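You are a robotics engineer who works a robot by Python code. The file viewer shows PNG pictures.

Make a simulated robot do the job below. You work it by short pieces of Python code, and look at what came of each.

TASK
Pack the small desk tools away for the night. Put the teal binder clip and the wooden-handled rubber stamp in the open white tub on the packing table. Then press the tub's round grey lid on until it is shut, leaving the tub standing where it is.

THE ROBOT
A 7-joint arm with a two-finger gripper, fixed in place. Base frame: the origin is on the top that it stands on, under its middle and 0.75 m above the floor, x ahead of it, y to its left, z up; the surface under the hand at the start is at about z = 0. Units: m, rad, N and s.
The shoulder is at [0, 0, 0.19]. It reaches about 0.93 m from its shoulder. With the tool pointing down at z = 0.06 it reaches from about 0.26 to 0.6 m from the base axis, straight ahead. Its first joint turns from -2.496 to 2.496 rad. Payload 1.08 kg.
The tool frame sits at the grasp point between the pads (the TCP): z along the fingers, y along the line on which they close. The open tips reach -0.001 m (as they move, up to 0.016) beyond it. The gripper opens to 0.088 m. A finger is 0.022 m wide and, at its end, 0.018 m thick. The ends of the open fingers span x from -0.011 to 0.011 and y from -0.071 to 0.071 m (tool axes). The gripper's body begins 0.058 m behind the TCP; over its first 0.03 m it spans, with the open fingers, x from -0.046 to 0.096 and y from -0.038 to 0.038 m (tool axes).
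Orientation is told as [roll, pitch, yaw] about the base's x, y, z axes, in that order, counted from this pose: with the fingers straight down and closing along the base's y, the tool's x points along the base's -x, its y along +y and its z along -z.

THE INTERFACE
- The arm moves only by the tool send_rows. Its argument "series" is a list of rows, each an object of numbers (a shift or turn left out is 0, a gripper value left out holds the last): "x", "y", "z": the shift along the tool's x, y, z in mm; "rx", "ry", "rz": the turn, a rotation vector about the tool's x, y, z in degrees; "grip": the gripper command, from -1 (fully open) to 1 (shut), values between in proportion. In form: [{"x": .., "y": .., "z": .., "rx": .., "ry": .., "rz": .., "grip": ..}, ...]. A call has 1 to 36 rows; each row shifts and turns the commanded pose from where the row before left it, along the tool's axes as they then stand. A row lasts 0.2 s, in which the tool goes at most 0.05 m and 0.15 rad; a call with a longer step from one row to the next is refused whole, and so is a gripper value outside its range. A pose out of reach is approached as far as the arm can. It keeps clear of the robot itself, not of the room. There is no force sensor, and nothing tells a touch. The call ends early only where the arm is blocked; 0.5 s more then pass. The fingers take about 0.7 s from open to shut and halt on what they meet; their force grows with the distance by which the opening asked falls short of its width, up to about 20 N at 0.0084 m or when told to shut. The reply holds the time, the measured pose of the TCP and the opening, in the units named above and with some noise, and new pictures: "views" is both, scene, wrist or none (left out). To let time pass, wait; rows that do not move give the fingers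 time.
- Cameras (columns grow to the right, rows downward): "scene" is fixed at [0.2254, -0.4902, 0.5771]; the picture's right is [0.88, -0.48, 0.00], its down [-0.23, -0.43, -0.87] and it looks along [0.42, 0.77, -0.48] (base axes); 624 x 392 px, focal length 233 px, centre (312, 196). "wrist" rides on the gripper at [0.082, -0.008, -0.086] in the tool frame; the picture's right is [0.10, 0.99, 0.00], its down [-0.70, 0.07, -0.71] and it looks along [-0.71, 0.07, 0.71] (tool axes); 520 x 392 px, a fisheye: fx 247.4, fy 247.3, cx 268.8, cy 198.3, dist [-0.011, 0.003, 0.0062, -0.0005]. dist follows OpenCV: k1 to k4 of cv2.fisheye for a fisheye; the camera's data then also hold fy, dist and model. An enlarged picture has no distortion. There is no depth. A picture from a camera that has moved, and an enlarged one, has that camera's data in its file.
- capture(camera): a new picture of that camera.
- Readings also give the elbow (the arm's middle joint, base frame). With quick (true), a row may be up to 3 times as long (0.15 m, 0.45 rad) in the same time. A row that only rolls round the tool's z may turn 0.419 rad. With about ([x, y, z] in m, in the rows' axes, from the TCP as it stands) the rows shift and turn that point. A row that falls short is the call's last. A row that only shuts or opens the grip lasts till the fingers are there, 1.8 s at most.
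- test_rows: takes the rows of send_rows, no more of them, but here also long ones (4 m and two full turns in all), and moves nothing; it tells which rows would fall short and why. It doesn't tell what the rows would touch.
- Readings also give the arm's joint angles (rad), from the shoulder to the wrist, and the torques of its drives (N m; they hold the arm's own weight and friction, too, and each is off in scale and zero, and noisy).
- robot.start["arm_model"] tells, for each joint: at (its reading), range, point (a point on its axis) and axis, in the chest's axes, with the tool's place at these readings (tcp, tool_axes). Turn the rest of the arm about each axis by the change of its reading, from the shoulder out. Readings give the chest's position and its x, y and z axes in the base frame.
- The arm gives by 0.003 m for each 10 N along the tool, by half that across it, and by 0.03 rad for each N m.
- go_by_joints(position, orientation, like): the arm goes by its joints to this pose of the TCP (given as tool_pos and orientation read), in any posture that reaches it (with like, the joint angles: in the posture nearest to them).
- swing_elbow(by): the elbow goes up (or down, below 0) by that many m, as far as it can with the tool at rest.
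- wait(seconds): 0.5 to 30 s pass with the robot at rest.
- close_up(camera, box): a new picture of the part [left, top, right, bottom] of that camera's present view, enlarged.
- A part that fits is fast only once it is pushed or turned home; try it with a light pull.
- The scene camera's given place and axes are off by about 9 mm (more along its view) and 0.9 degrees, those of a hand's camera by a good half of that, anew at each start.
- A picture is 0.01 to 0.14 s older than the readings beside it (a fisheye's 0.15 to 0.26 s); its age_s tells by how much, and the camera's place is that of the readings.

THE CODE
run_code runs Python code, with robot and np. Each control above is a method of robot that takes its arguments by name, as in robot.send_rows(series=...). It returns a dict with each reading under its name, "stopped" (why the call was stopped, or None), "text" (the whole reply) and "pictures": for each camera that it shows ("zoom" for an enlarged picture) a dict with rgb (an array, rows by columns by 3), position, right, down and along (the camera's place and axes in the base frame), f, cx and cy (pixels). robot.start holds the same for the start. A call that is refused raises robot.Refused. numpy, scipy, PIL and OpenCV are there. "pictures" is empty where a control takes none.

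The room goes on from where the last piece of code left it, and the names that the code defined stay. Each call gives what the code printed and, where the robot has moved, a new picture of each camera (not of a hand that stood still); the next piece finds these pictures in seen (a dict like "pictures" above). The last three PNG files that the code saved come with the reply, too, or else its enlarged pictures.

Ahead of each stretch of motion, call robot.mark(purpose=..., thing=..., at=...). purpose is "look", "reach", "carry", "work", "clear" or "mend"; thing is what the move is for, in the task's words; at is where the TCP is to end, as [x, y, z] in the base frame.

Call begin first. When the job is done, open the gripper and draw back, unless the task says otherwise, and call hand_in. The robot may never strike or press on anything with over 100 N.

Request:
begin()

```text
The code runs in /workdir/runs/start0.
time_s: 0.0
tool_pos: [0.3673, 0.1817, 0.3707]
orientation: [0.001, 0.0, 0.001]
finger_gap: 0.088
joint angles: [-0.412, 0.133, -0.033, 0.302, 0.061, 0.513, 0.436]
joint torques: [-0.04, -7.02, -0.05, -2.69, -0.04, 0.09, -0.06]
elbow: [0.1951, 0.1046, 0.625]
chest position: [0.0003, 0.0001, 0.2749]
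chest axes: [[1.0, 0.0, 0.0], [0.0, 1.0, 0.0], [0.0, 0.0, 1.0]]
at 0 s; pictures: scene, wrist
```

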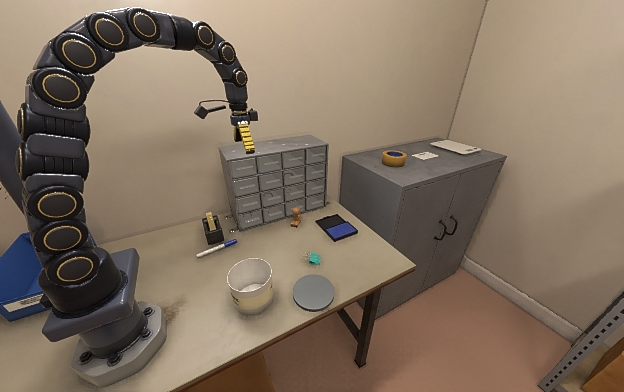

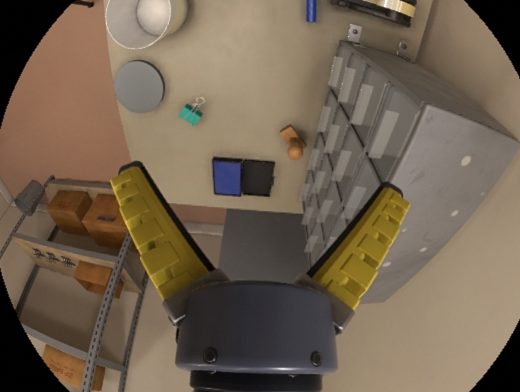

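```python
import numpy as np, cv2
from PIL import Image
print(robot.start.keys())
for k,v in robot.start.items():
    if k not in ('pictures',): print(k, v)
for c,p in robot.start['pictures'].items():
    print(c, {k:v for k,v in p.items() if k!='rgb'})
z1=robot.close_up(camera='scene', box=[215,240,345,322])
z2=robot.close_up(camera='scene', box=[265,195,369,275])
print({k:v for k,v in z1['pictures']['zoom'].items() if k!='rgb'}, z1['pictures']['zoom']['rgb'].shape)
```

```text
dict_keys(['stopped', 'text', 'time_s', 'tool_pos', 'orientation', 'finger_gap', 'joint angles', 'joint torques', 'elbow', 'chest position', 'chest axes', 'pictures', 'arm_model'])
stopped None
text time_s: 0.0
tool_pos: [0.3673, 0.1817, 0.3707]
orientation: [0.001, 0.0, 0.001]
finger_gap: 0.088
joint angles: [-0.412, 0.133, -0.033, 0.302, 0.061, 0.513, 0.436]
joint torques: [-0.04, -7.02, -0.05, -2.69, -0.04, 0.09, -0.06]
elbow: [0.1951, 0.1046, 0.625]
chest position: [0.0003, 0.0001, 0.2749]
chest axes: [[1.0, 0.0, 0.0], [0.0, 1.0, 0.0], [0.0, 0.0, 1.0]]
time_s 0.0
tool_pos [0.3673, 0.1817, 0.3707]
orientation [0.001, 0.0, 0.001]
finger_gap 0.088
joint angles [-0.412, 0.133, -0.033, 0.302, 0.061, 0.513, 0.436]
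joint torques [-0.04, -7.02, -0.05, -2.69, -0.04, 0.09, -0.06]
elbow [0.1951, 0.1046, 0.625]
chest position [0.0003, 0.0001, 0.2749]
chest axes [[1.0, 0.0, 0.0], [0.0, 1.0, 0.0], [0.0, 0.0, 1.0]]
arm_model {'at': [-0.41207, 0.13177, -0.03334, 0.30212, 0.06161, 0.51243, 0.43581], 'range': [[-2.46091, 2.46091], [-0.41888, 0.64577], [-0.62832, 0.62832], [-0.29671, 0.64577], [-2.86234, 2.86234], [-0.68068, 0.68068], [-3.00197, 3.00197]], 'point': [[0.0, 0.0, -0.085], [0.0201, 0.0088, 0.1097], [0.059, 0.0278, 0.2132], [0.1993, 0.103, 0.3527], [0.2501, 0.1266, 0.3508], [0.367, 0.1811, 0.2709], [0.3669, 0.1811, 0.2109]], 'axis': [[0.0, 0.0, -1.0], [-1.2016, 2.7488, 0.0], [1.6911, 0.7392, -0.7706], [-1.6927, 3.6158, -0.246], [0.906, 0.4218, -0.0339], [-1.2663, 2.7197, -0.0001], [-0.0005, -0.0003, -1.0]], 'slides': [False, False, False, False, False, False, False], 'tcp': [0.3669, 0.181, 0.096], 'tool_axes': [[-1.0, 0.0, 0.0005], [0.0, 1.0, -0.0003], [-0.0005, -0.0003, -1.0]]}
scene {'position': array([ 0.2254, -0.4902,  0.5771]), 'right': array([ 0.8787, -0.4775,  0.    ]), 'down': array([-0.2314, -0.4259, -0.8747]), 'along': array([ 0.4176,  0.7685, -0.4847]), 'f': 233.4, 'cx': 312.0, 'cy': 196.0, 'age_s': 0.068}
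wrist {'position': array([0.2861, 0.1729, 0.458 ]), 'right': array([-1.036e-01,  9.946e-01, -6.000e-04]), 'down': array([0.7024, 0.0736, 0.708 ]), 'along': array([ 0.7042,  0.0729, -0.7063]), 'f': 247.4, 'cx': 268.8, 'cy': 198.3, 'fy': 247.3, 'dist': array([-0.011 ,  0.003 ,  0.0062, -0.0005]), 'model': 'fisheye', 'age_s': 0.214}
{'position': array([ 0.2254, -0.4902,  0.5771]), 'right': array([ 0.8787, -0.4775,  0.    ]), 'down': array([-0.2314, -0.4259, -0.8747]), 'along': array([ 0.4176,  0.7685, -0.4847]), 'f': 1115.7, 'cx': 465.0, 'cy': -210.3, 'age_s': 0.068} (392, 624, 3)
at 0 s; pictures: 002_zoom.png, 003_zoom.png
```

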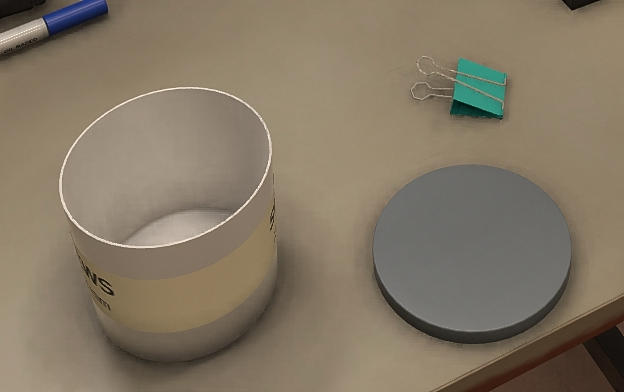

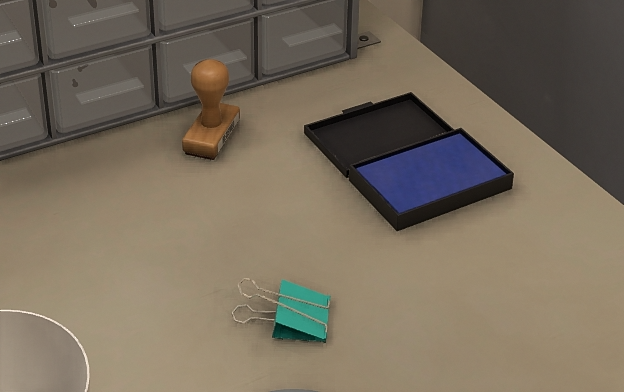

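```python
S1=z1['pictures']['zoom']; S2=z2['pictures']['zoom']
w1=robot.close_up(camera='wrist', box=[90,0,250,130])['pictures']['zoom']
w2=robot.close_up(camera='wrist', box=[245,105,335,175])['pictures']['zoom']
w3=robot.close_up(camera='wrist', box=[150,78,240,146])['pictures']['zoom']
for w in (w1,w2,w3): print({k:v for k,v in w.items() if k!='rgb'}, w['rgb'].shape)
```

```text
{'position': array([0.2861, 0.1729, 0.458 ]), 'right': array([-1.036e-01,  9.946e-01, -6.000e-04]), 'down': array([0.7024, 0.0736, 0.708 ]), 'along': array([ 0.7042,  0.0729, -0.7063]), 'f': 443.5, 'cx': 554.5, 'cy': 630.6, 'age_s': 0.214} (520, 520, 3)
{'position': array([0.2861, 0.1729, 0.458 ]), 'right': array([-1.036e-01,  9.946e-01, -6.000e-04]), 'down': array([0.7024, 0.0736, 0.708 ]), 'along': array([ 0.7042,  0.0729, -0.7063]), 'f': 1331.5, 'cx': 134.9, 'cy': 594.4, 'age_s': 0.214} (520, 520, 3)
{'position': array([0.2861, 0.1729, 0.458 ]), 'right': array([-1.036e-01,  9.946e-01, -6.000e-04]), 'down': array([0.7024, 0.0736, 0.708 ]), 'along': array([ 0.7042,  0.0729, -0.7063]), 'f': 1138.5, 'cx': 655.0, 'cy': 714.6, 'age_s': 0.214} (520, 520, 3)
at 0 s; pictures: 004_zoom.png, 005_zoom.png, 006_zoom.png
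```

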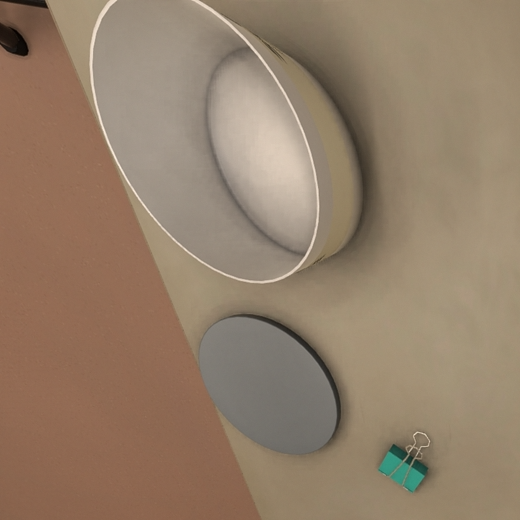

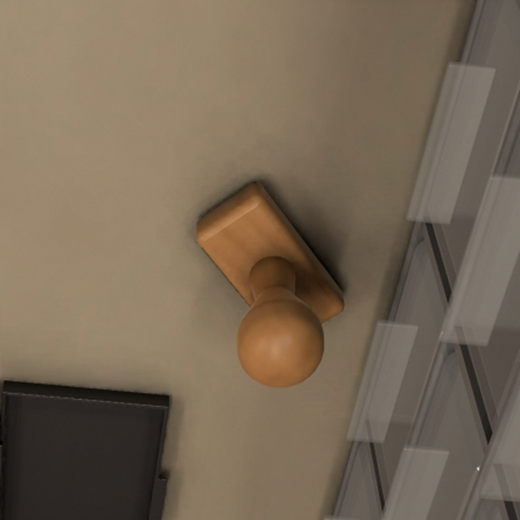

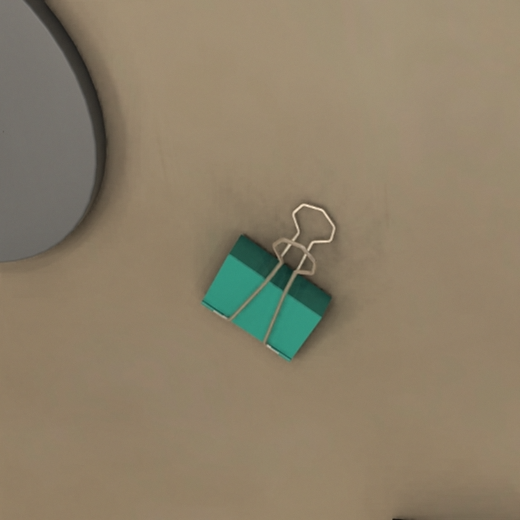

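```python
from scipy.spatial.transform import Rotation as Rot
from scipy.optimize import least_squares
def ray(p,u,v):
    if p.get('model')=='fisheye':
        K=np.array([[p['f'],0,p['cx']],[0,p['fy'],p['cy']],[0,0,1.]])
        x=(u-p['cx'])/p['f']; y=(v-p['cy'])/p['fy']; td=np.hypot(x,y); t=td; k=p['dist']
        for _ in range(20): t=td/(1+k[0]*t**2+k[1]*t**4+k[2]*t**6+k[3]*t**8)
        d=np.array([np.sin(t)*x/td,np.sin(t)*y/td,np.cos(t)])
    else:
        d=np.array([(u-p['cx'])/p['f'],(v-p['cy'])/p['f'],1.])
    d=d[0]*np.array(p['right'])+d[1]*np.array(p['down'])+d[2]*np.array(p['along'])
    return np.array(p['position']),d/np.linalg.norm(d)
def proj(p,X):
    X=np.atleast_2d(X)-np.array(p['position'])
    c=np.stack([X@p['right'],X@p['down'],X@p['along']],1)
    if p.get('model')=='fisheye':
        r=np.hypot(c[:,0],c[:,1]); t=np.arctan2(r,c[:,2]); k=p['dist']
        td=t*(1+k[0]*t**2+k[1]*t**4+k[2]*t**6+k[3]*t**8)
        return np.stack([p['cx']+p['f']*td*c[:,0]/r,p['cy']+p['fy']*td*c[:,1]/r],1)
    return np.stack([p['cx']+p['f']*c[:,0]/c[:,2],p['cy']+p['f']*c[:,1]/c[:,2]],1)
def onz(p,u,v,z=0):
    o,d=ray(p,u,v); return o+d*(z-o[2])/d[2]
def tri(*obs):
    A=np.zeros((3,3));b=np.zeros(3);rs=[]
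    for p,u,v in obs:
        o,d=ray(p,u,v);M=np.eye(3)-np.outer(d,d);A+=M;b+=M@o;rs.append((o,M))
    X=np.linalg.solve(A,b); return X,[round(float(np.linalg.norm(M@(X-o))),4) for o,M in rs]
np.set_printoptions(precision=4,suppress=True)
print('stamp ball',tri((S2,210,78),(w2,280,344)))
print('clip corner',tri((S2,326,342),(w3,202,302)), tri((S2,332,297),(w3,291,361)))
print('clip top', tri((S2,282,280),(w3,320,317)),tri((S2,275,321),(w3,230,254)))
print('clip bottom',tri((S2,273,339),(w3,244,234)))
print('loops',tri((S2,246,288),(w3,294,256)),tri((S2,242,314),(w3,313,223)))
print('ink corner',tri((S2,305,125),(w2,170,396)),tri((S2,349,162),(w2,3,382)))
# circle fits
def fitc(obs,x0):
    th=np.linspace(0,2*np.pi,1440)
    def res(x):
        C=np.stack([x[0]+x[3]*np.cos(th),x[1]+x[3]*np.sin(th),x[2]+0*th],1)
        r=[]
        for p,pts in obs:
            for u,v in pts:
                q=onz(p,u,v,x[2]); r.append(np.hypot(q[0]-x[0],q[1]-x[1])-x[3])
        return np.array(r)
    s=least_squares(res,x0); return s.x,np.std(s.fun)
rimS=[(60,185),(190,87),(272,155),(135,247),(100,118),(240,104),(235,213),(80,232)]
rimW=[(91,65),(319,210),(260,282),(110,0),(198,0),(150,207),(280,90)]
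print('rim',fitc([(S1,rimS),(w1,rimW)],[.35,-.05,.1,.05]))
lidS=[(374,250),(472,164),(571,245),(470,332)]
lidW=[(199,357),(240,315),(337,412),(298,454)]
print('lid',fitc([(S1,lidS),(w1,lidW)],[.45,-.1,.01,.05]))
```

```text
stamp ball (array([0.5545, 0.2529, 0.0574]), [0.0007, 0.0007])
clip corner (array([ 0.5239,  0.0037, -0.008 ]), [0.0001, 0.0001]) (array([ 0.5481,  0.0382, -0.007 ]), [0.0011, 0.0011])
clip top (array([0.5178, 0.0569, 0.0078]), [0.0005, 0.0005]) (array([0.4947, 0.0239, 0.0076]), [0.0004, 0.0004])
clip bottom (array([ 0.4937,  0.0252, -0.0098]), [0.0004, 0.0004])
loops (array([0.4874, 0.0522, 0.0182]), [0.0002, 0.0002]) (array([ 0.4847,  0.0545, -0.0071]), [0.0, 0.0])
ink corner (array([0.6271, 0.2229, 0.0008]), [0.004, 0.004]) (array([0.6268, 0.1522, 0.0055]), [0.0064, 0.0064])
rim (array([ 0.2926, -0.0195,  0.0921,  0.0561]), np.float64(0.0019547674819834766))
lid (array([ 0.4521, -0.0818, -0.0008,  0.0605]), np.float64(0.0008202949053870833))
at 0 s; pictures: none, as the robot has not moved
```

```python
a=robot.close_up(camera='scene', box=[185,85,289,160])['pictures']['zoom']
b=robot.close_up(camera='wrist', box=[100,130,430,392])['pictures']['zoom']
c=robot.close_up(camera='scene', box=[270,262,374,327])['pictures']['zoom']
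W0=robot.start['pictures']['wrist']; SC=robot.start['pictures']['scene']
for u,v in [(138,162),(120,168),(386,184),(402,190),(215,270),(308,275)]:
    o,d=ray(W0,u,v); X=o+d*((0.3673-0.011)-o[0])/d[0]; print(u,v,X-np.array([0.3673,0.1817,0.3707]))
for p in (a,b,c): print({k:v for k,v in p.items() if k in('f','cx','cy')}, p['rgb'].shape)
```

```text
138 162 [-0.011  -0.0657 -0.0015]
120 168 [-0.011  -0.0739  0.0037]
386 184 [-0.011   0.0583  0.0004]
402 190 [-0.011   0.0672  0.0037]
215 270 [-0.011  -0.0186  0.0507]
308 275 [-0.011   0.0113  0.0507]
{'f': 1219.8, 'cx': 704.0, 'cy': 580.2} (392, 624, 3)
{'f': 240.5, 'cx': 269.1, 'cy': 146.5} (520, 520, 3)
{'f': 1400.3, 'cx': 252.0, 'cy': -395.0} (392, 624, 3)
at 0 s; pictures: 007_zoom.png, 008_zoom.png, 009_zoom.png
```

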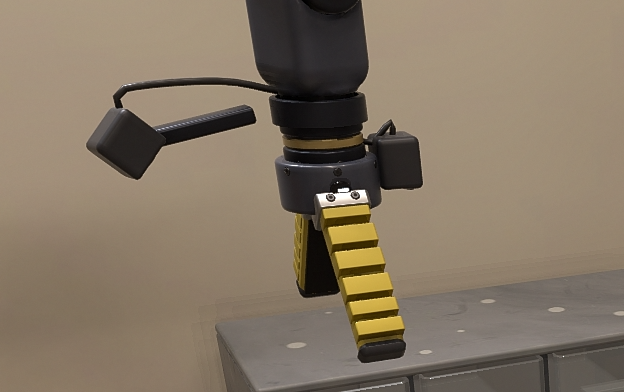

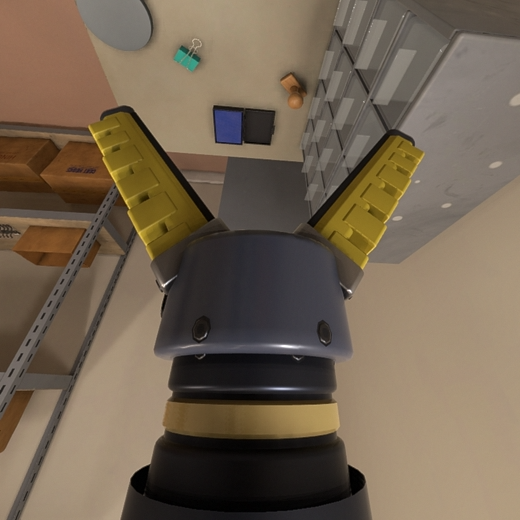

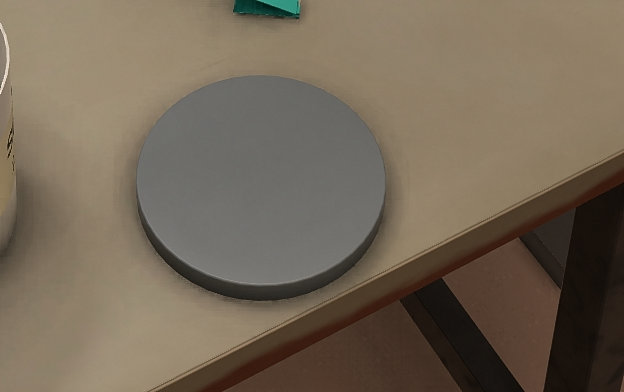

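```python
fl=robot.close_up(camera='wrist', box=[100,145,180,225])['pictures']['zoom']
fr=robot.close_up(camera='wrist', box=[345,165,425,245])['pictures']['zoom']
fs=robot.close_up(camera='scene', box=[215,105,280,160])['pictures']['zoom']
for p in (fl,fr,fs): print({k:v for k,v in p.items() if k!='rgb'}, p['rgb'].shape)
```

```text
{'position': array([0.2861, 0.1729, 0.458 ]), 'right': array([-0.1036,  0.9946, -0.0006]), 'down': array([0.7024, 0.0736, 0.708 ]), 'along': array([ 0.7042,  0.0729, -0.7063]), 'f': 1135.8, 'cx': 947.3, 'cy': 335.7, 'age_s': 0.214} (520, 520, 3)
{'position': array([0.2861, 0.1729, 0.458 ]), 'right': array([-0.1036,  0.9946, -0.0006]), 'down': array([0.7024, 0.0736, 0.708 ]), 'along': array([ 0.7042,  0.0729, -0.7063]), 'f': 1216.9, 'cx': -387.8, 'cy': 219.9, 'age_s': 0.214} (520, 520, 3)
{'position': array([ 0.2254, -0.4902,  0.5771]), 'right': array([ 0.8787, -0.4775,  0.    ]), 'down': array([-0.2314, -0.4259, -0.8747]), 'along': array([ 0.4176,  0.7685, -0.4847]), 'f': 1663.4, 'cx': 771.7, 'cy': 648.6, 'age_s': 0.068} (392, 624, 3)
at 0 s; pictures: 010_zoom.png, 011_zoom.png, 012_zoom.png
```

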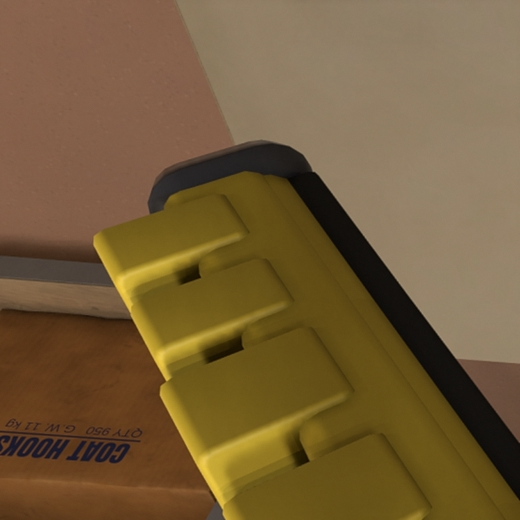

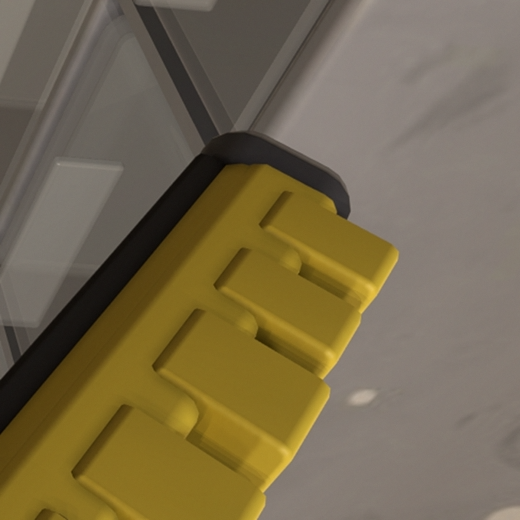

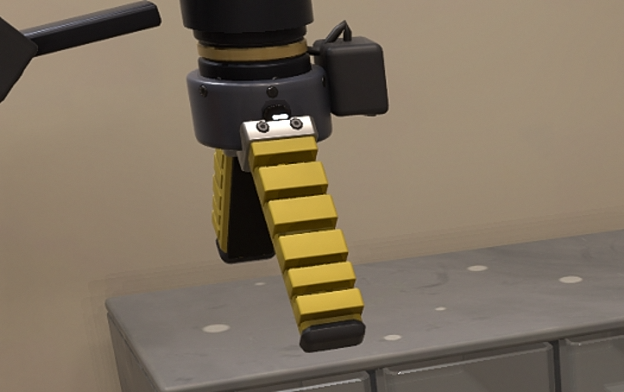

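```python
T0=np.array([0.3673,0.1817,0.3707])
def fx(p,u,v,x=-0.011):
    o,d=ray(p,u,v); X=o+d*((T0[0]+x)-o[0])/d[0]; return X-T0
for u,v in [(315,172),(290,180),(305,153),(265,141),(160,178),(148,208),(93,238),(520,499),(520,560)]: print('L',u,v,fx(fl,u,v))
for u,v in [(203,152),(226,165),(215,136),(248,130),(335,170),(350,215),(399,255),(0,378),(0,432)]: print('R',u,v,fx(fr,u,v))
print('scene tips', fx(fs,303,350),fx(fs,365,343,0.011), fx(fs,222,263),fx(fs,274,256,0.011))
# table edges
for u,v in [(175,0),(235,145)]: print('edge w',onz(fl,u,v))
for u,v in [(50,8),(262,518)]: print('edge w',onz(w1,u,v))
for u,v in [(148,391),(623,150)]: print('edge s',onz(c,u,v))
print('corner',onz(SC,415,265),onz(SC,343,205), onz(SC,170,390))
for z in (0.008,0.012,0.016):
    print(z,fitc([(S1,lidS)],[.45,-.1,z,.05]))
    P=np.array([onz(S1,u,v,z) for u,v in lidS]); print(P)
    P=np.array([onz(w1,u,v,z) for u,v in lidW]); print(P)
```

```text
L 315 172 [-0.011  -0.061   0.0014]
L 290 180 [-0.011  -0.0627  0.0029]
L 305 153 [-0.011  -0.063  -0.0013]
L 265 141 [-0.011  -0.0672 -0.0026]
L 160 178 [-0.011  -0.0736  0.0041]
L 148 208 [-0.011  -0.0727  0.0083]
L 93 238 [-0.011  -0.0751  0.0127]
L 520 499 [-0.011 -0.033  0.037]
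L 520 560 [-0.011  -0.0316  0.0422]
R 203 152 [-0.011   0.0542  0.0021]
R 226 165 [-0.011   0.0559  0.0037]
R 215 136 [-0.011   0.0563 -0.0004]
R 248 130 [-0.011   0.0601 -0.0018]
R 335 170 [-0.011   0.0667  0.0032]
R 350 215 [-0.011   0.0655  0.0093]
R 399 255 [-0.011   0.0679  0.014 ]
R 0 378 [-0.011   0.028   0.0307]
R 0 432 [-0.011   0.0268  0.0357]
scene tips [-0.011  -0.0658  0.0036] [ 0.011  -0.0713  0.0044] [-0.011   0.07    0.0023] [0.011  0.0673 0.0031]
edge w [ 0.5699 -0.14    0.    ]
edge w [ 0.6477 -0.1398  0.    ]
edge w [ 0.2419 -0.1402  0.    ]
edge w [ 0.5934 -0.1383  0.    ]
edge s [ 0.357  -0.1561  0.    ]
edge s [ 0.6173 -0.1571  0.    ]
corner [ 0.7976 -0.1549  0.    ] [0.8102 0.2764 0.    ] [ 0.0781 -0.1544  0.    ]
0.008 (array([ 0.2254, -0.4902,  0.5771,  0.    ]), np.float64(5.362441714744557e-09))
[[ 0.394  -0.065   0.008 ]
 [ 0.4781 -0.0348  0.008 ]
 [ 0.5004 -0.1188  0.008 ]
 [ 0.4187 -0.1403  0.008 ]]
[[ 0.4255 -0.1303  0.008 ]
 [ 0.3895 -0.0818  0.008 ]
 [ 0.4605 -0.0195  0.008 ]
 [ 0.5068 -0.0693  0.008 ]]
0.012 (array([ 0.2254, -0.4902,  0.5771,  0.    ]), np.float64(5.367003439745929e-09))
[[ 0.3928 -0.068   0.012 ]
 [ 0.4763 -0.038   0.012 ]
 [ 0.4984 -0.1214  0.012 ]
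 [ 0.4174 -0.1428  0.012 ]]
[[ 0.4243 -0.1276  0.012 ]
 [ 0.3885 -0.0796  0.012 ]
 [ 0.4589 -0.0178  0.012 ]
 [ 0.5048 -0.0671  0.012 ]]
0.016 (array([ 0.2254, -0.4902,  0.5771,  0.    ]), np.float64(5.3680778405753494e-09))
[[ 0.3916 -0.071   0.016 ]
 [ 0.4745 -0.0412  0.016 ]
 [ 0.4965 -0.124   0.016 ]
 [ 0.416  -0.1453  0.016 ]]
[[ 0.423  -0.1249  0.016 ]
 [ 0.3876 -0.0773  0.016 ]
 [ 0.4574 -0.0161  0.016 ]
 [ 0.5028 -0.065   0.016 ]]
at 0 s; pictures: none, as the robot has not moved
```

```python
R0=np.diag([-1.,1,-1])
def Rof(rpy): return Rot.from_euler('xyz',rpy).as_matrix()@R0
def rpy_of(R): return Rot.from_matrix(R@R0.T).as_euler('xyz')
def Ryaw(d): return Rof([0,0,np.radians(d)])
def gcmd(gap): return float(np.clip(1-gap/0.044,-1,1))
cmd={'p':np.array([0.367,0.181,0.371]),'R':Rof([0,0,0]),'g':-1.}
from scipy.spatial.transform import Slerp
def plan(wps,v=0.2,w=0.55,blend=0.0,start=None,nmin=2):
    # wps: list of (p,R,g); eased path through them, corners rounded by smoothing
    st=start or cmd
    P=[st['p']];Rs=[st['R']];G=[st['g']]
    for p,R,g in wps:
        P.append(np.array(p,float)); Rs.append(Rs[-1] if R is None else R); G.append(G[-1] if g is None else g)
    T=[0]
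    for i in range(1,len(P)):
        T.append(T[-1]+max(np.linalg.norm(P[i]-P[i-1])/v,Rot.from_matrix(Rs[i-1].T@Rs[i]).magnitude()/w,1e-3))
    T=np.array(T);P=np.array(P);sl=Slerp(T,Rot.from_matrix(Rs))
    ramp=min(0.5,T[-1]); tot=T[-1]+ramp; n=max(nmin,int(np.ceil(tot/0.2)))
    tt=np.linspace(0,tot,2001); vel=np.clip(np.minimum(tt,tot-tt)/ramp,0,1); s=np.cumsum(vel); s=s/s[-1]*T[-1]
    out=[]
    for k in range(1,n+1):
        t=min(np.interp(k/n*tot,tt,s),T[-1]) if k<n else T[-1]
        b=min(blend/v,t,T[-1]-t); ts=np.clip(t+np.linspace(-b,b,11),0,T[-1])
        p=np.array([np.interp(ts,T,P[:,j]).mean() for j in range(3)])
        out.append((p,sl([t])[0].as_matrix(),float(np.interp(t,T,G))))
    return out
def torows(path,start=None):
    st=start or cmd; p,R=st['p'],st['R']; rows=[]
    for q,Q,g in path:
        d=R.T@(q-p)*1000; r=np.degrees(Rot.from_matrix(R.T@Q).as_rotvec())
        rows.append(dict(x=float(d[0]),y=float(d[1]),z=float(d[2]),rx=float(r[0]),ry=float(r[1]),rz=float(r[2]),grip=float(g))); p,R=q,Q
    return rows
log=[]
def run(path,views='none'):
    rows=torows(path); assert len(rows)<=36,len(rows)
    r=robot.send_rows(series=rows,views=views)
    cmd['p'],cmd['R'],cmd['g']=path[-1]
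    log.append(r); show(r); return r
def show(r):
    print('stopped',r['stopped'],'pos',r['tool_pos'],'rpy',r['orientation'],'gap',r['finger_gap'],'| cmd',cmd['p'],rpy_of(cmd['R']))
    print('  q',r['joint angles'],'tau',r['joint torques'])
def test(path,start=None):
    t=robot.test_rows(series=torows(path,start)); print(t['text']); return t
def grip(g,n=1):
    return run([(cmd['p'],cmd['R'],g)]*n)
# gripper outline from the scene close-up
for nm,u,v,y in [('cam',87,147,-0.008),('cam',138,179,-0.02),('cam',165,138,-0.02),('cam',118,108,-0.02),('brk',165,145,-0.012),('brk',255,122,-0.012),('box',422,186,-0.012),('box',420,137,-0.012),('body',281,205,0),('body',382,192,0)]:
    o,d=ray(a,u,v); X=o+d*((T0[1]+y)-o[1])/d[1]; print(nm,X-T0)
path=plan([([0.515,0.032,0.10],Ryaw(-35),gcmd(0.062))])
test(path)
robot.mark(purpose='reach',thing='teal binder clip',at=[0.517,0.032,0.017])
r=run(path)
```

```text
cam [-0.1103 -0.008   0.1069]
cam [-0.0923 -0.02    0.0928]
cam [-0.0768 -0.02    0.11  ]
cam [-0.0942 -0.02    0.1245]
brk [-0.0766 -0.012   0.1057]
brk [-0.0337 -0.012   0.1131]
box [ 0.0459 -0.012   0.0753]
box [ 0.0476 -0.012   0.0999]
body [-0.0258  0.      0.0704]
body [0.0272 0.     0.0718]
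every row is in reach
stopped None pos [0.5144, 0.0308, 0.0995] rpy [-0.001, 0.003, -0.609] gap 0.0634 | cmd [0.515 0.032 0.1  ] [ 0.      0.     -0.6109]
  q [-0.091, 0.372, 0.024, 0.26, -0.026, 0.33, 0.67] tau [0.18, -9.36, -0.34, -2.78, -0.12, 0.25, -0.1]
at 3 s; pictures: scene, wrist
```

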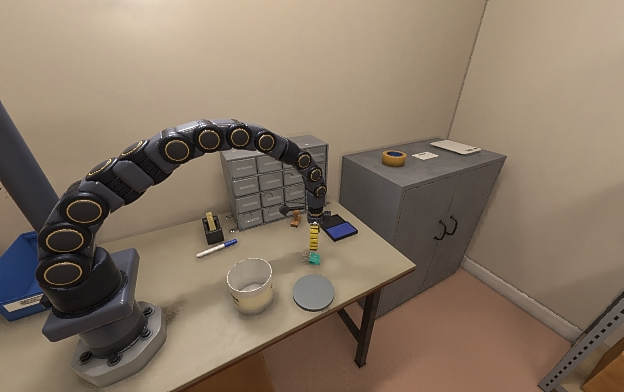

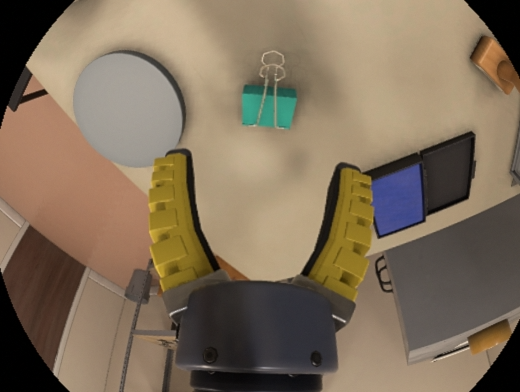

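```python
W1=seen['wrist']; r1=log[-1]
k1=robot.close_up(camera='wrist', box=[220,40,320,140])['pictures']['zoom']
k2=robot.close_up(camera='wrist', box=[60,35,200,175])['pictures']['zoom']
k3=robot.close_up(camera='scene', box=[265,195,369,275])['pictures']['zoom']
for p in (k1,k2,k3): print({k:v for k,v in p.items() if k!='rgb'}, p['rgb'].shape)
```

```text
{'position': array([0.4444, 0.071 , 0.1854]), 'right': array([ 0.4844,  0.8748, -0.0026]), 'down': array([ 0.6185, -0.3403,  0.7082]), 'along': array([ 0.6186, -0.3447, -0.706 ]), 'f': 996.3, 'cx': 253.8, 'cy': 759.1, 'age_s': 0.228} (520, 520, 3)
{'position': array([0.4444, 0.071 , 0.1854]), 'right': array([ 0.4844,  0.8748, -0.0026]), 'down': array([ 0.6185, -0.3403,  0.7082]), 'along': array([ 0.6186, -0.3447, -0.706 ]), 'f': 448.7, 'cx': 648.4, 'cy': 535.2, 'age_s': 0.228} (520, 520, 3)
{'position': array([ 0.2254, -0.4902,  0.5771]), 'right': array([ 0.8787, -0.4775,  0.    ]), 'down': array([-0.2314, -0.4259, -0.8747]), 'along': array([ 0.4176,  0.7685, -0.4847]), 'f': 1143.6, 'cx': 287.5, 'cy': 4.9, 'age_s': 0.115} (392, 624, 3)
at 3 s; pictures: 016_zoom.png, 017_zoom.png, 018_zoom.png
```

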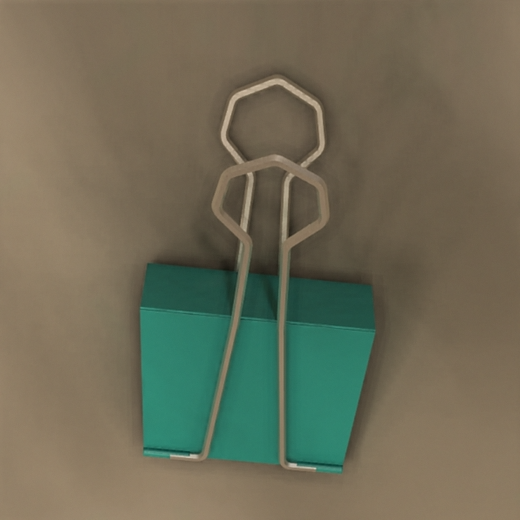

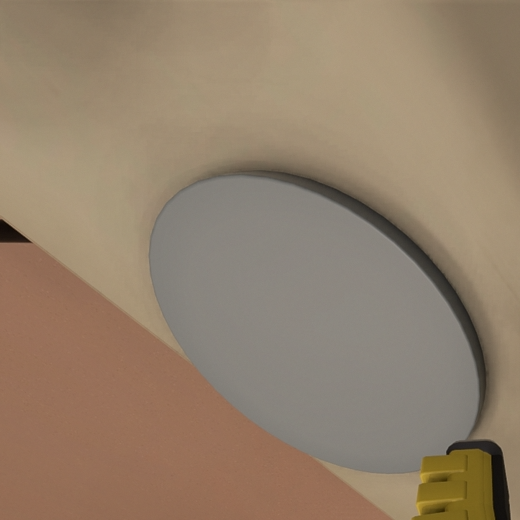

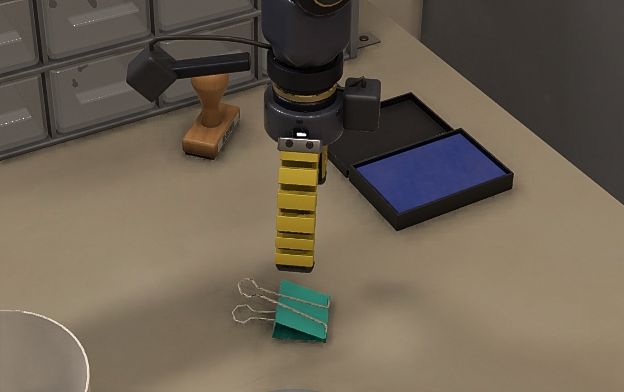

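```python
k4=robot.close_up(camera='wrist', box=[360,120,490,250])['pictures']['zoom']
k5=robot.close_up(camera='wrist', box=[130,130,390,330])['pictures']['zoom']
k6=robot.close_up(camera='wrist', box=[455,25,520,105])['pictures']['zoom']
for p in (k4,k5,k6): print({k:v for k,v in p.items() if k in('f','cx','cy')}, p['rgb'].shape)
```

```text
{'f': 555.8, 'cx': -215.5, 'cy': 306.5} (520, 520, 3)
{'f': 395.4, 'cx': 281.9, 'cy': 189.3} (520, 520, 3)
{'f': 317.3, 'cx': -160.6, 'cy': 680.3} (520, 520, 3)
at 3 s; pictures: 019_zoom.png, 020_zoom.png, 021_zoom.png
```

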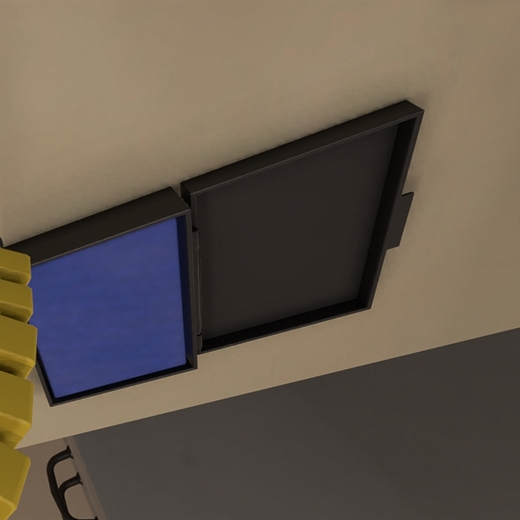

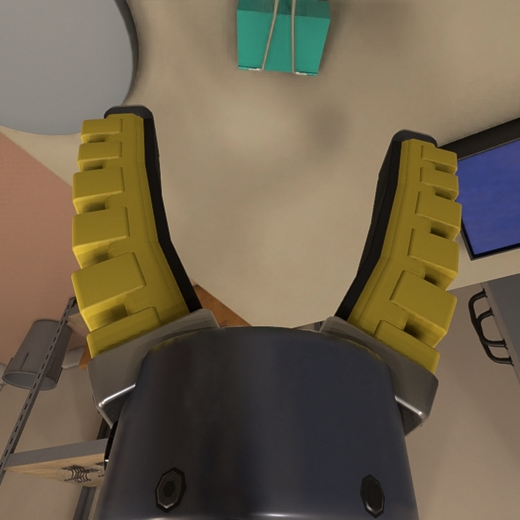

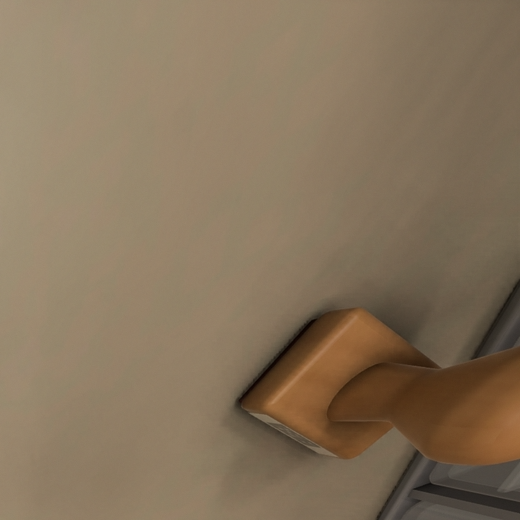

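```python
from scipy.ndimage import map_coordinates, gaussian_filter
def Rc(p): return np.stack([p['right'],p['down'],p['along']],1)
def corr(p,dl,dv=None):
    q=dict(p); R=Rc(p); pos=np.array(p['position'])+R@dl[:3]; R=R@Rot.from_rotvec(dl[3:6]).as_matrix()
    if dv is not None: pos=pos+dv[:3]; R=Rot.from_rotvec(dv[3:]).as_matrix()@R
    q['position']=pos; q['right'],q['down'],q['along']=R[:,0],R[:,1],R[:,2]; return q
def isscene(p): return np.linalg.norm(np.array(p['position'])-np.array([0.2254,-0.4902,0.5771]))<1e-3
views={}  # wrist view id by position
def vid(p):
    for k,v in views.items():
        if np.linalg.norm(v[0]-p['position'])<0.0025 and np.linalg.norm(v[1]-p['along'])<0.015: return k
    views[len(views)]=(np.array(p['position']),np.array(p['along'])); return len(views)-1
PT={ # name: (obs, z or None)
'cA':([(S2,326,341),(w3,202,302),(k1,144,453)],None),
'cB':([(S2,332,297),(w3,291,361),(k1,342,469)],None),
'cC':([(S2,282,280),(w3,320,317),(k1,375,331)],None),
'cD':([(S2,275,321),(w3,230,254),(k1,140,306)],None),
'cE':([(S2,273,339),(w3,244,234),(k1,147,262)],None),
'cF':([(w3,333,296),(k1,373,284)],None),
'cL':([(S2,233,314),(w3,322,209),(k1,277,77)],None),
'i1':([(S2,305,125),(k4,424,110),(w2,170,406)],None),
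'i1b':([(S2,305,133),(k4,406,99),(w2,170,395)],0),
'i2':([(S2,411,93),(k4,371,308)],None),
'i3':([(S2,461,129),(k4,197,369)],None),
'i4':([(S2,513,173),(k4,51,405)],None),
'i5b':([(k4,180,182),(w2,3,381)],0),
'ball':([(S2,210,78),(w2,280,344)],None),
}
# symmetric pairs on the gripper: (pic, L, R, tcp pos, tool R, x known)
t0=(np.array(robot.start['tool_pos']),Rof(robot.start['orientation'])); t1=(np.array(r1['tool_pos']),Rof(r1['orientation']))
SYM=[((fl,315,172),(fr,203,152),t0,0.010),((fl,93,238),(fr,399,255),t0,0.011),((b,201,330),(b,324,332),t0,None),
     ((k5,82,120),(k5,457,153),t1,0.011),((k5,168,489),(k5,372,495),t1,None),((k5,70,272),(k5,456,295),t1,0.011)]
CIRC={'lidtop':[[(S1,lidS),(w1,lidW),(k2,[(150,255),(180,187),(300,187),(400,256),(478,390),(380,473),(270,432),(195,362)])],[.447,-.078,.012,.058]],
      'rim':[[(S1,rimS),(w1,rimW)],[.29,-.02,.1,.056]]}
EDGE=[(fl,175,0),(fl,235,145),(w1,50,8),(w1,262,518),(c,148,391),(c,623,150),(k2,5,222),(k2,160,335),(k2,385,517)]
def BA(verbose=True):
    names=list(PT); cn=list(CIRC)
    for n in names:
        for p,u,v in PT[n][0]:
            if not isscene(p): vid(p)
    for n in cn:
        for p,_ in CIRC[n][0]:
            if not isscene(p): vid(p)
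    nv=len(views)
    x0=np.concatenate([np.zeros(12+6*nv)]+[tri(*PT[n][0])[0] for n in names]+[CIRC[n][1] for n in cn]+[[-0.148,0.0]]+[[0.011,0.05,-0.02] if s[3] else [0.025,0.01,-0.07] for s in SYM])
    def unpack(x):
        i=12+6*nv; P={n:x[i+3*j:i+3*j+3] for j,n in enumerate(names)}; i+=3*len(names)
        C={n:x[i+4*j:i+4*j+4] for j,n in enumerate(cn)}; i+=4*len(cn)
        return P,C,x[i:i+2],x[i+2:].reshape(-1,3)
    def res(x):
        P,C,e,S=unpack(x); cache={}
        def cp(p):
            if id(p) not in cache:
                cache[id(p)]=corr(p,x[:6]) if isscene(p) else corr(p,x[6:12],x[12+6*vid(p):18+6*vid(p)])
            return cache[id(p)]
        def ang(q,u,v,X):
            o,d=ray(q,u,v); w=X-o; w=w/np.linalg.norm(w); return np.cross(d,w)/0.0015
        r=[x[:3]/0.006,x[3:6]/0.01,x[6:9]/0.003,x[9:12]/0.006]
        for k in range(nv): r+= [x[12+6*k:15+6*k]/0.0006,x[15+6*k:18+6*k]/0.002]
        for n in names:
            for p,u,v in PT[n][0]: r.append(ang(cp(p),u,v,P[n]))
            if PT[n][1] is not None: r.append([(P[n][2]-PT[n][1])/0.0005])
        for n in cn:
            cc=C[n]
            for p,pts in CIRC[n][0]:
                q=cp(p)
                for u,v in pts:
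                    X=onz(q,u,v,cc[2]); r.append([(np.hypot(*(X[:2]-cc[:2]))-cc[3])/(0.002*np.linalg.norm(X-q['position']))])
        for p,u,v in EDGE:
            X=onz(cp(p),u,v,-0.001); r.append([(X[1]-e[0]-e[1]*(X[0]-0.45))/0.002])
        for (L,Rr,(tp,tR),xk),s in zip(SYM,S):
            r.append(ang(corr(L[0],x[6:12]),L[1],L[2],tp+tR@(s*[1,-1,1]))/2); r.append(ang(corr(Rr[0],x[6:12]),Rr[1],Rr[2],tp+tR@s)/2)
            r.append([(s[0]-xk)/0.0015] if xk else [(s[0]-0.025)/0.01])
        return np.concatenate(r)
    s=least_squares(res,x0,loss='soft_l1'); P,C,e,S=unpack(s.x)
    J=s.jac; sd=np.sqrt(np.diag(np.linalg.pinv(J.T@J))); Ps,Cs,es,_=unpack(sd)
    if verbose:
        print('rms',np.sqrt(np.mean(s.fun**2)),'max',np.abs(s.fun).max()); print('scene',s.x[:6],'wrist',s.x[6:12],'sd',sd[6:12])
        for n in P: print(n,P[n],Ps[n])
        for n in C: print(n,C[n],Cs[n])
        print('edge',e,es); print(S)
    return s.x,P,C,e
X,P,C,e=BA()
def cal(p): return corr(p,X[:6]) if isscene(p) else corr(p,X[6:12])
```

```text
rms 0.678258265061249 max 5.6354331925915435
scene [-0.0025  0.      0.0128  0.0024 -0.0042 -0.0022] wrist [ 0.0027  0.0013 -0.0074 -0.001  -0.0001 -0.0051] sd [0.0004 0.0021 0.0021 0.0032 0.0034 0.0022]
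cA [0.519  0.0058 0.002 ] [0.0025 0.0016 0.0017]
cB [0.5422 0.04   0.0016] [0.0026 0.0015 0.0018]
cC [0.5133 0.0589 0.0158] [0.0025 0.0014 0.0019]
cD [0.4901 0.0254 0.0162] [0.0024 0.0015 0.0017]
cE [ 0.4887  0.0262 -0.0003] [0.0024 0.0015 0.0017]
cF [ 0.5121  0.0605 -0.0011] [0.0031 0.0015 0.0049]
cL [0.4749 0.06   0.0002] [0.0024 0.0014 0.0019]
i1 [0.6234 0.2244 0.0079] [0.003  0.0018 0.0017]
i1b [ 0.6233  0.2245 -0.    ] [0.0028 0.0019 0.0005]
i2 [0.7315 0.2239 0.0091] [0.0048 0.0028 0.0027]
i3 [0.732  0.1496 0.0165] [0.0041 0.0021 0.0022]
i4 [0.7323 0.0802 0.0152] [0.0036 0.0019 0.0018]
i5b [0.6232 0.1533 0.    ] [0.0027 0.0017 0.0005]
ball [0.5503 0.2545 0.0622] [0.0031 0.0016 0.0024]
lidtop [ 0.448  -0.0796  0.0091  0.0591] [0.0022 0.0018 0.0012 0.0004]
rim [ 0.291  -0.0189  0.0995  0.0556] [0.0022 0.0015 0.0016 0.0004]
edge [-0.1453  0.0028] [0.0021 0.0065]
[[ 0.0091  0.063  -0.0002]
 [ 0.0102  0.0771 -0.0139]
 [ 0.0137  0.0149 -0.0841]
 [ 0.0118  0.0566  0.003 ]
 [ 0.0284  0.0118 -0.0845]
 [ 0.0115  0.0411 -0.047 ]]
at 3 s; pictures: none, as the robot has not moved
```

```python
print('stamp base', [onz(cal(w2),u,v,z) for u,v,z in [(196,226,0.003),(256,181,0.003),(199,240,0.016),(259,194,0.016),(345,305,0.016)]])
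print('stamp base s', [onz(cal(S2),u,v,z) for u,v,z in [(185,153,0.0),(215,159,0.0),(183,138,0.018),(218,143,0.018),(241,108,0.018)]])
print('cab', [onz(cal(S2),u,v,0) for u,v in [(2,160),(352,60)]])
path=plan([([0.5108,0.0362,0.06],Ryaw(-34.4),None),([0.5108,0.0362,0.017],None,gcmd(0.058))],v=0.1,blend=0.015)
run(path)
r=grip(1.0)
g1=robot.close_up(camera='wrist', box=[150,100,380,300])['pictures']['zoom']
g2=robot.close_up(camera='scene', box=[275,210,353,275])['pictures']['zoom']
```

```text
stamp base [array([0.5402, 0.2247, 0.003 ]), array([0.5193, 0.2443, 0.003 ]), array([0.5386, 0.2252, 0.016 ]), array([0.5175, 0.2444, 0.016 ]), array([0.5605, 0.286 , 0.016 ])]
stamp base s [array([0.5215, 0.2477, 0.    ]), array([0.5401, 0.2282, 0.    ]), array([0.5192, 0.2447, 0.018 ]), array([0.5417, 0.2246, 0.018 ]), array([0.581 , 0.2616, 0.018 ])]
cab [array([0.3837, 0.3107, 0.    ]), array([0.7214, 0.3088, 0.    ])]
stopped None pos [0.5099, 0.0351, 0.0162] rpy [-0.001, 0.0, -0.599] gap 0.0594 | cmd [0.5108 0.0362 0.017 ] [ 0.      0.     -0.6004]
  q [-0.098, 0.431, 0.023, 0.257, -0.017, 0.272, 0.665] tau [-0.2, -9.63, -0.24, -1.97, -0.06, 0.08, -0.03]
stopped None pos [0.51, 0.0351, 0.0167] rpy [0.001, 0.0, -0.599] gap 0.0363 | cmd [0.5108 0.0362 0.017 ] [ 0.      0.     -0.6004]
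  q [-0.098, 0.431, 0.023, 0.258, -0.017, 0.272, 0.665] tau [-0.18, -8.3, -0.37, -1.18, 0.03, -0.05, -0.05]
at 6 s; pictures: scene, wrist, 024_zoom.png, 025_zoom.png
```

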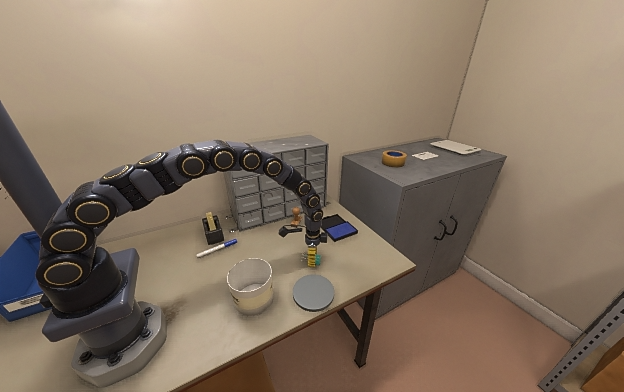

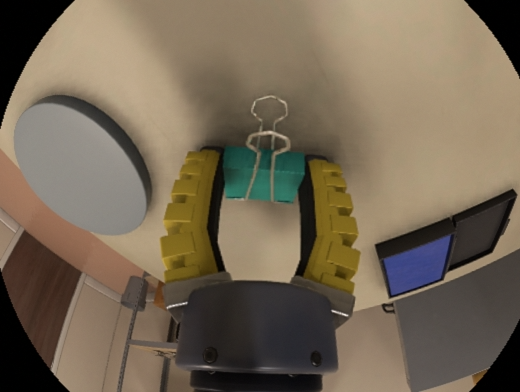

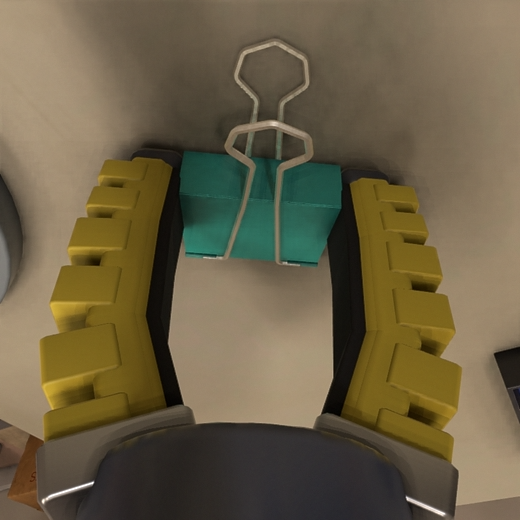

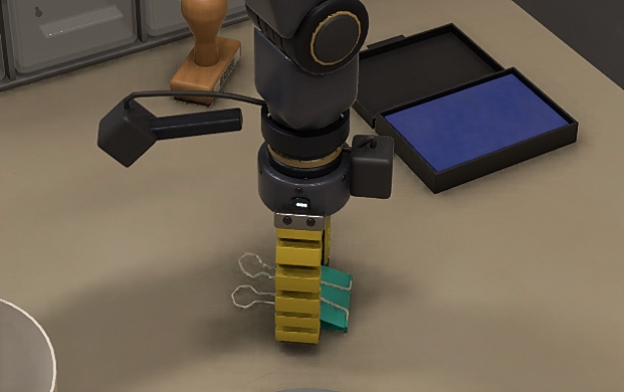

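```python
r2=log[-1]; t2=(np.array(r2['tool_pos']),Rof(r2['orientation'])); W2=seen['wrist']
def intool(p,t,u,v,x=0.011):
    o,d=ray(cal(p),u,v); o=t[1].T@(o-t[0]); d=t[1].T@d; return o+d*(x-o[0])/d[0]
for u,v in [(99,178),(68,245),(40,340),(38,460),(181,153),(342,167),(418,200),(443,272),(461,368),(458,480),(147,315),(366,330)]: print(u,v,intool(g1,t2,u,v))
for u,v in [(275,40),(186,255),(318,264),(183,153),(341,167)]: print('clip',t2[1].T@(onz(cal(g1),u,v,0.001)-t2[0]))
l1=robot.close_up(camera='wrist', box=[5,85,165,245])['pictures']['zoom']
l2=robot.close_up(camera='wrist', box=[370,180,520,310])['pictures']['zoom']
l3=robot.close_up(camera='scene', box=[205,248,297,322])['pictures']['zoom']
for p in (l1,l2,l3): print({k:v for k,v in p.items() if k in('f','cx','cy')}, p['rgb'].shape)
```

```text
99 178 [ 0.011  -0.0396  0.0044]
68 245 [ 0.011  -0.0401 -0.0194]
40 340 [ 0.011  -0.0379 -0.0433]
38 460 [ 0.011  -0.0314 -0.064 ]
181 153 [ 0.011  -0.0214  0.0184]
342 167 [0.011  0.0227 0.019 ]
418 200 [0.011  0.0418 0.0071]
443 272 [ 0.011   0.042  -0.0186]
461 368 [ 0.011   0.0391 -0.0435]
458 480 [ 0.011   0.0328 -0.0641]
147 315 [ 0.011  -0.0205 -0.0362]
366 330 [ 0.011   0.0219 -0.0362]
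clip [0.0444 0.0002 0.0157]
clip [-0.0253 -0.0203  0.0157]
clip [-0.0247  0.0222  0.0157]
clip [ 0.0129 -0.0205  0.0157]
clip [0.0132 0.0217 0.0157]
{'f': 210.3, 'cx': 450.7, 'cy': 450.7} (520, 520, 3)
{'f': 370.2, 'cx': -161.3, 'cy': 130.2} (520, 520, 3)
{'f': 1236.3, 'cx': 635.1, 'cy': -275.5} (392, 624, 3)
at 6 s; pictures: 027_zoom.png, 028_zoom.png, 029_zoom.png
```

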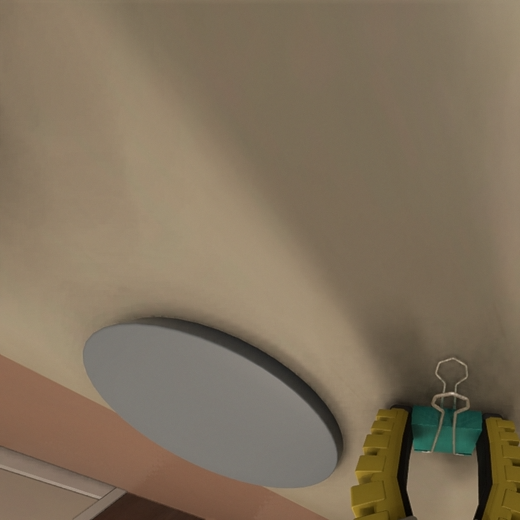

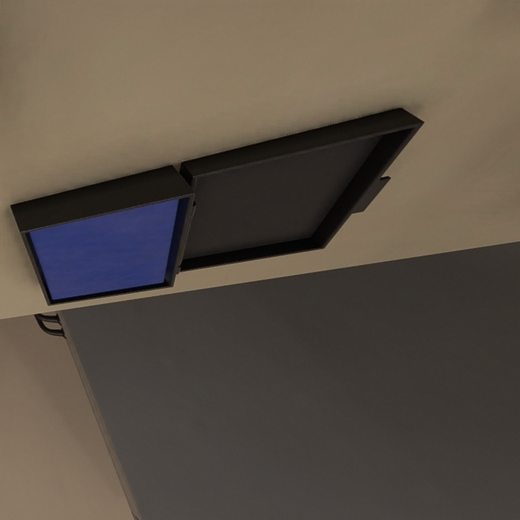

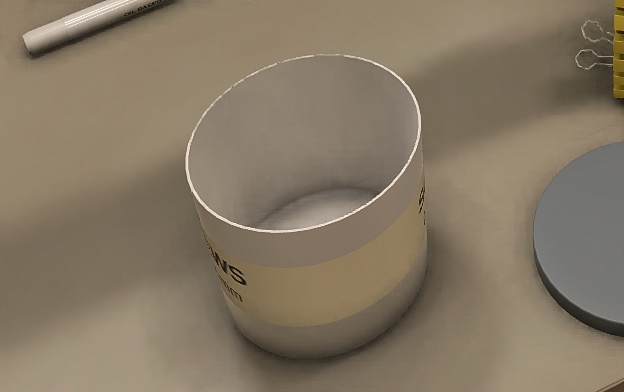

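```python
TH=np.linspace(0,2*np.pi,72,endpoint=False)
def circ(cc,th=TH): return np.stack([cc[0]+cc[3]*np.cos(th),cc[1]+cc[3]*np.sin(th),cc[2]+0*th],1)
def snap(p,cc,mode='ridge',rng=8,th=TH,thr=12,sig=1.0,chan=None):
    q=cal(p); uv=proj(q,circ(cc,th)); uv2=proj(q,circ(cc,th+0.01)); 
    im=p['rgb'].astype(float); im=im.mean(2) if chan is None else im@np.array(chan); im=gaussian_filter(im,sig); H,Wd=im.shape; out=[]
    ctr=proj(q,cc[:3])[0]
    for u,w in zip(uv,uv2):
        t=(w-u)/np.linalg.norm(w-u); n=np.array([t[1],-t[0]]); n=n*np.sign(n@(u-ctr))
        s=np.arange(-rng-3,rng+3.01,0.25); pp=u+s[:,None]*n
        if pp[:,0].min()<1 or pp[:,1].min()<1 or pp[:,0].max()>Wd-2 or pp[:,1].max()>H-2: continue
        v=np.mean([map_coordinates(im,[pp[:,1]+k*t[1],pp[:,0]+k*t[0]],order=1) for k in(-1,0,1)],0)
        if mode=='ridge': sc=np.minimum(v[12:-12]-v[:-24],v[12:-12]-v[24:])
        elif mode=='up': sc=v[16:-8]-v[8:-16]
        elif mode=='down': sc=v[8:-16]-v[16:-8]
        else: sc=np.abs(v[16:-8]-v[8:-16])
        i=np.argmax(sc)
        if sc[i]>thr: out.append(tuple(pp[12+i]+0.5))
    return out
def overlay(p,pts,name,curves=()):
    im=cv2.resize(p['rgb'],None,fx=1.5,fy=1.5,interpolation=cv2.INTER_CUBIC)
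    for cv_ in curves:
        uv=proj(cal(p),cv_)
        for u,v in uv: cv2.circle(im,(int(u*1.5),int(v*1.5)),1,(0,255,0),-1)
    for u,v in pts: cv2.circle(im,(int(u*1.5),int(v*1.5)),2,(255,0,0),-1)
    Image.fromarray(im).save(name)
rim_l3=snap(l3,C['rim']); rim_w1=snap(w1,C['rim'],thr=8); print(len(rim_l3),len(rim_w1))
for n,o in [('i1',(l2,424,122)),('i1b',(l2,401,107)),('i2',(l2,324,248)),('i3',(l2,173,287)),('i4',(l2,48,305)),('i5b',(l2,180,163))]: PT[n][0].append(o)
CIRC['rim'][0]=[(l3,rim_l3[::4]),(w1,rim_w1[::4])]
CIRC['lidtop'][0].append((l1,[(83,357),(100,388),(150,432),(220,470),(290,488),(330,478),(125,323),(200,340),(280,387),(332,440)]))
CIRC['lidbot']=[[(l1,[(165,317),(220,331),(280,367),(325,407),(343,445)]),(k2,[(260,171),(340,193),(420,252),(472,325),(486,375)]),(c,[(262,300),(200,287),(330,280),(155,246),(372,237)])],[.448,-.08,0,.059]]
X,P,C,e=BA()
overlay(l3,rim_l3,'o1.png',[circ(C['rim']),circ([*C['rim'][:2],0,C['rim'][3]])]); overlay(w1,rim_w1,'o2.png',[circ(C['rim']),circ([*C['rim'][:2],0,C['rim'][3]]),circ(C['lidtop'])])
overlay(l1,[],'o3.png',[circ(C['lidtop']),circ(C['lidbot'])])
```

```text
68 61
rms 1.3160148388398698 max 11.498099384726974
scene [-0.0014 -0.0019  0.0121 -0.0005 -0.0037 -0.0033] wrist [ 0.0033  0.0026 -0.0058 -0.0004 -0.0054 -0.0063] sd [0.0005 0.0022 0.002  0.003  0.0038 0.0022]
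cA [0.5202 0.0041 0.002 ] [0.0026 0.0017 0.0016]
cB [0.5434 0.0384 0.0015] [0.0028 0.0016 0.0018]
cC [0.5146 0.0574 0.0155] [0.0027 0.0015 0.0019]
cD [0.4913 0.0239 0.0161] [0.0026 0.0016 0.0016]
cE [ 0.4899  0.0246 -0.0005] [0.0026 0.0016 0.0017]
cF [ 0.5131  0.0591 -0.0006] [0.0032 0.0016 0.0049]
cL [ 0.4761  0.0586 -0.    ] [0.0026 0.0014 0.0019]
i1 [0.6246 0.2226 0.0075] [0.0031 0.0019 0.001 ]
i1b [ 0.6241  0.2223 -0.0002] [0.003  0.0019 0.0005]
i2 [0.7333 0.2223 0.0078] [0.0041 0.0024 0.0014]
i3 [0.7331 0.1479 0.016 ] [0.0038 0.0021 0.0013]
i4 [0.7325 0.0781 0.0156] [0.0036 0.002  0.0013]
i5b [0.6242 0.1514 0.0001] [0.003  0.0018 0.0005]
ball [0.5516 0.2529 0.0618] [0.0034 0.0017 0.0023]
lidtop [ 0.4491 -0.0812  0.0102  0.0589] [0.0023 0.0018 0.0012 0.0004]
rim [ 0.2926 -0.0202  0.0998  0.0556] [0.0022 0.0013 0.0014 0.0003]
lidbot [ 0.4492 -0.0814  0.0028  0.0609] [0.0023 0.0018 0.0013 0.0006]
edge [-0.1473  0.0021] [0.0021 0.0066]
[[ 0.009   0.0614 -0.0023]
 [ 0.0101  0.0752 -0.0157]
 [ 0.0177  0.0136 -0.0846]
 [ 0.0116  0.0552  0.0011]
 [ 0.0332  0.0104 -0.0852]
 [ 0.0117  0.0399 -0.0481]]
at 6 s; pictures: o1.png, o2.png, o3.png
```

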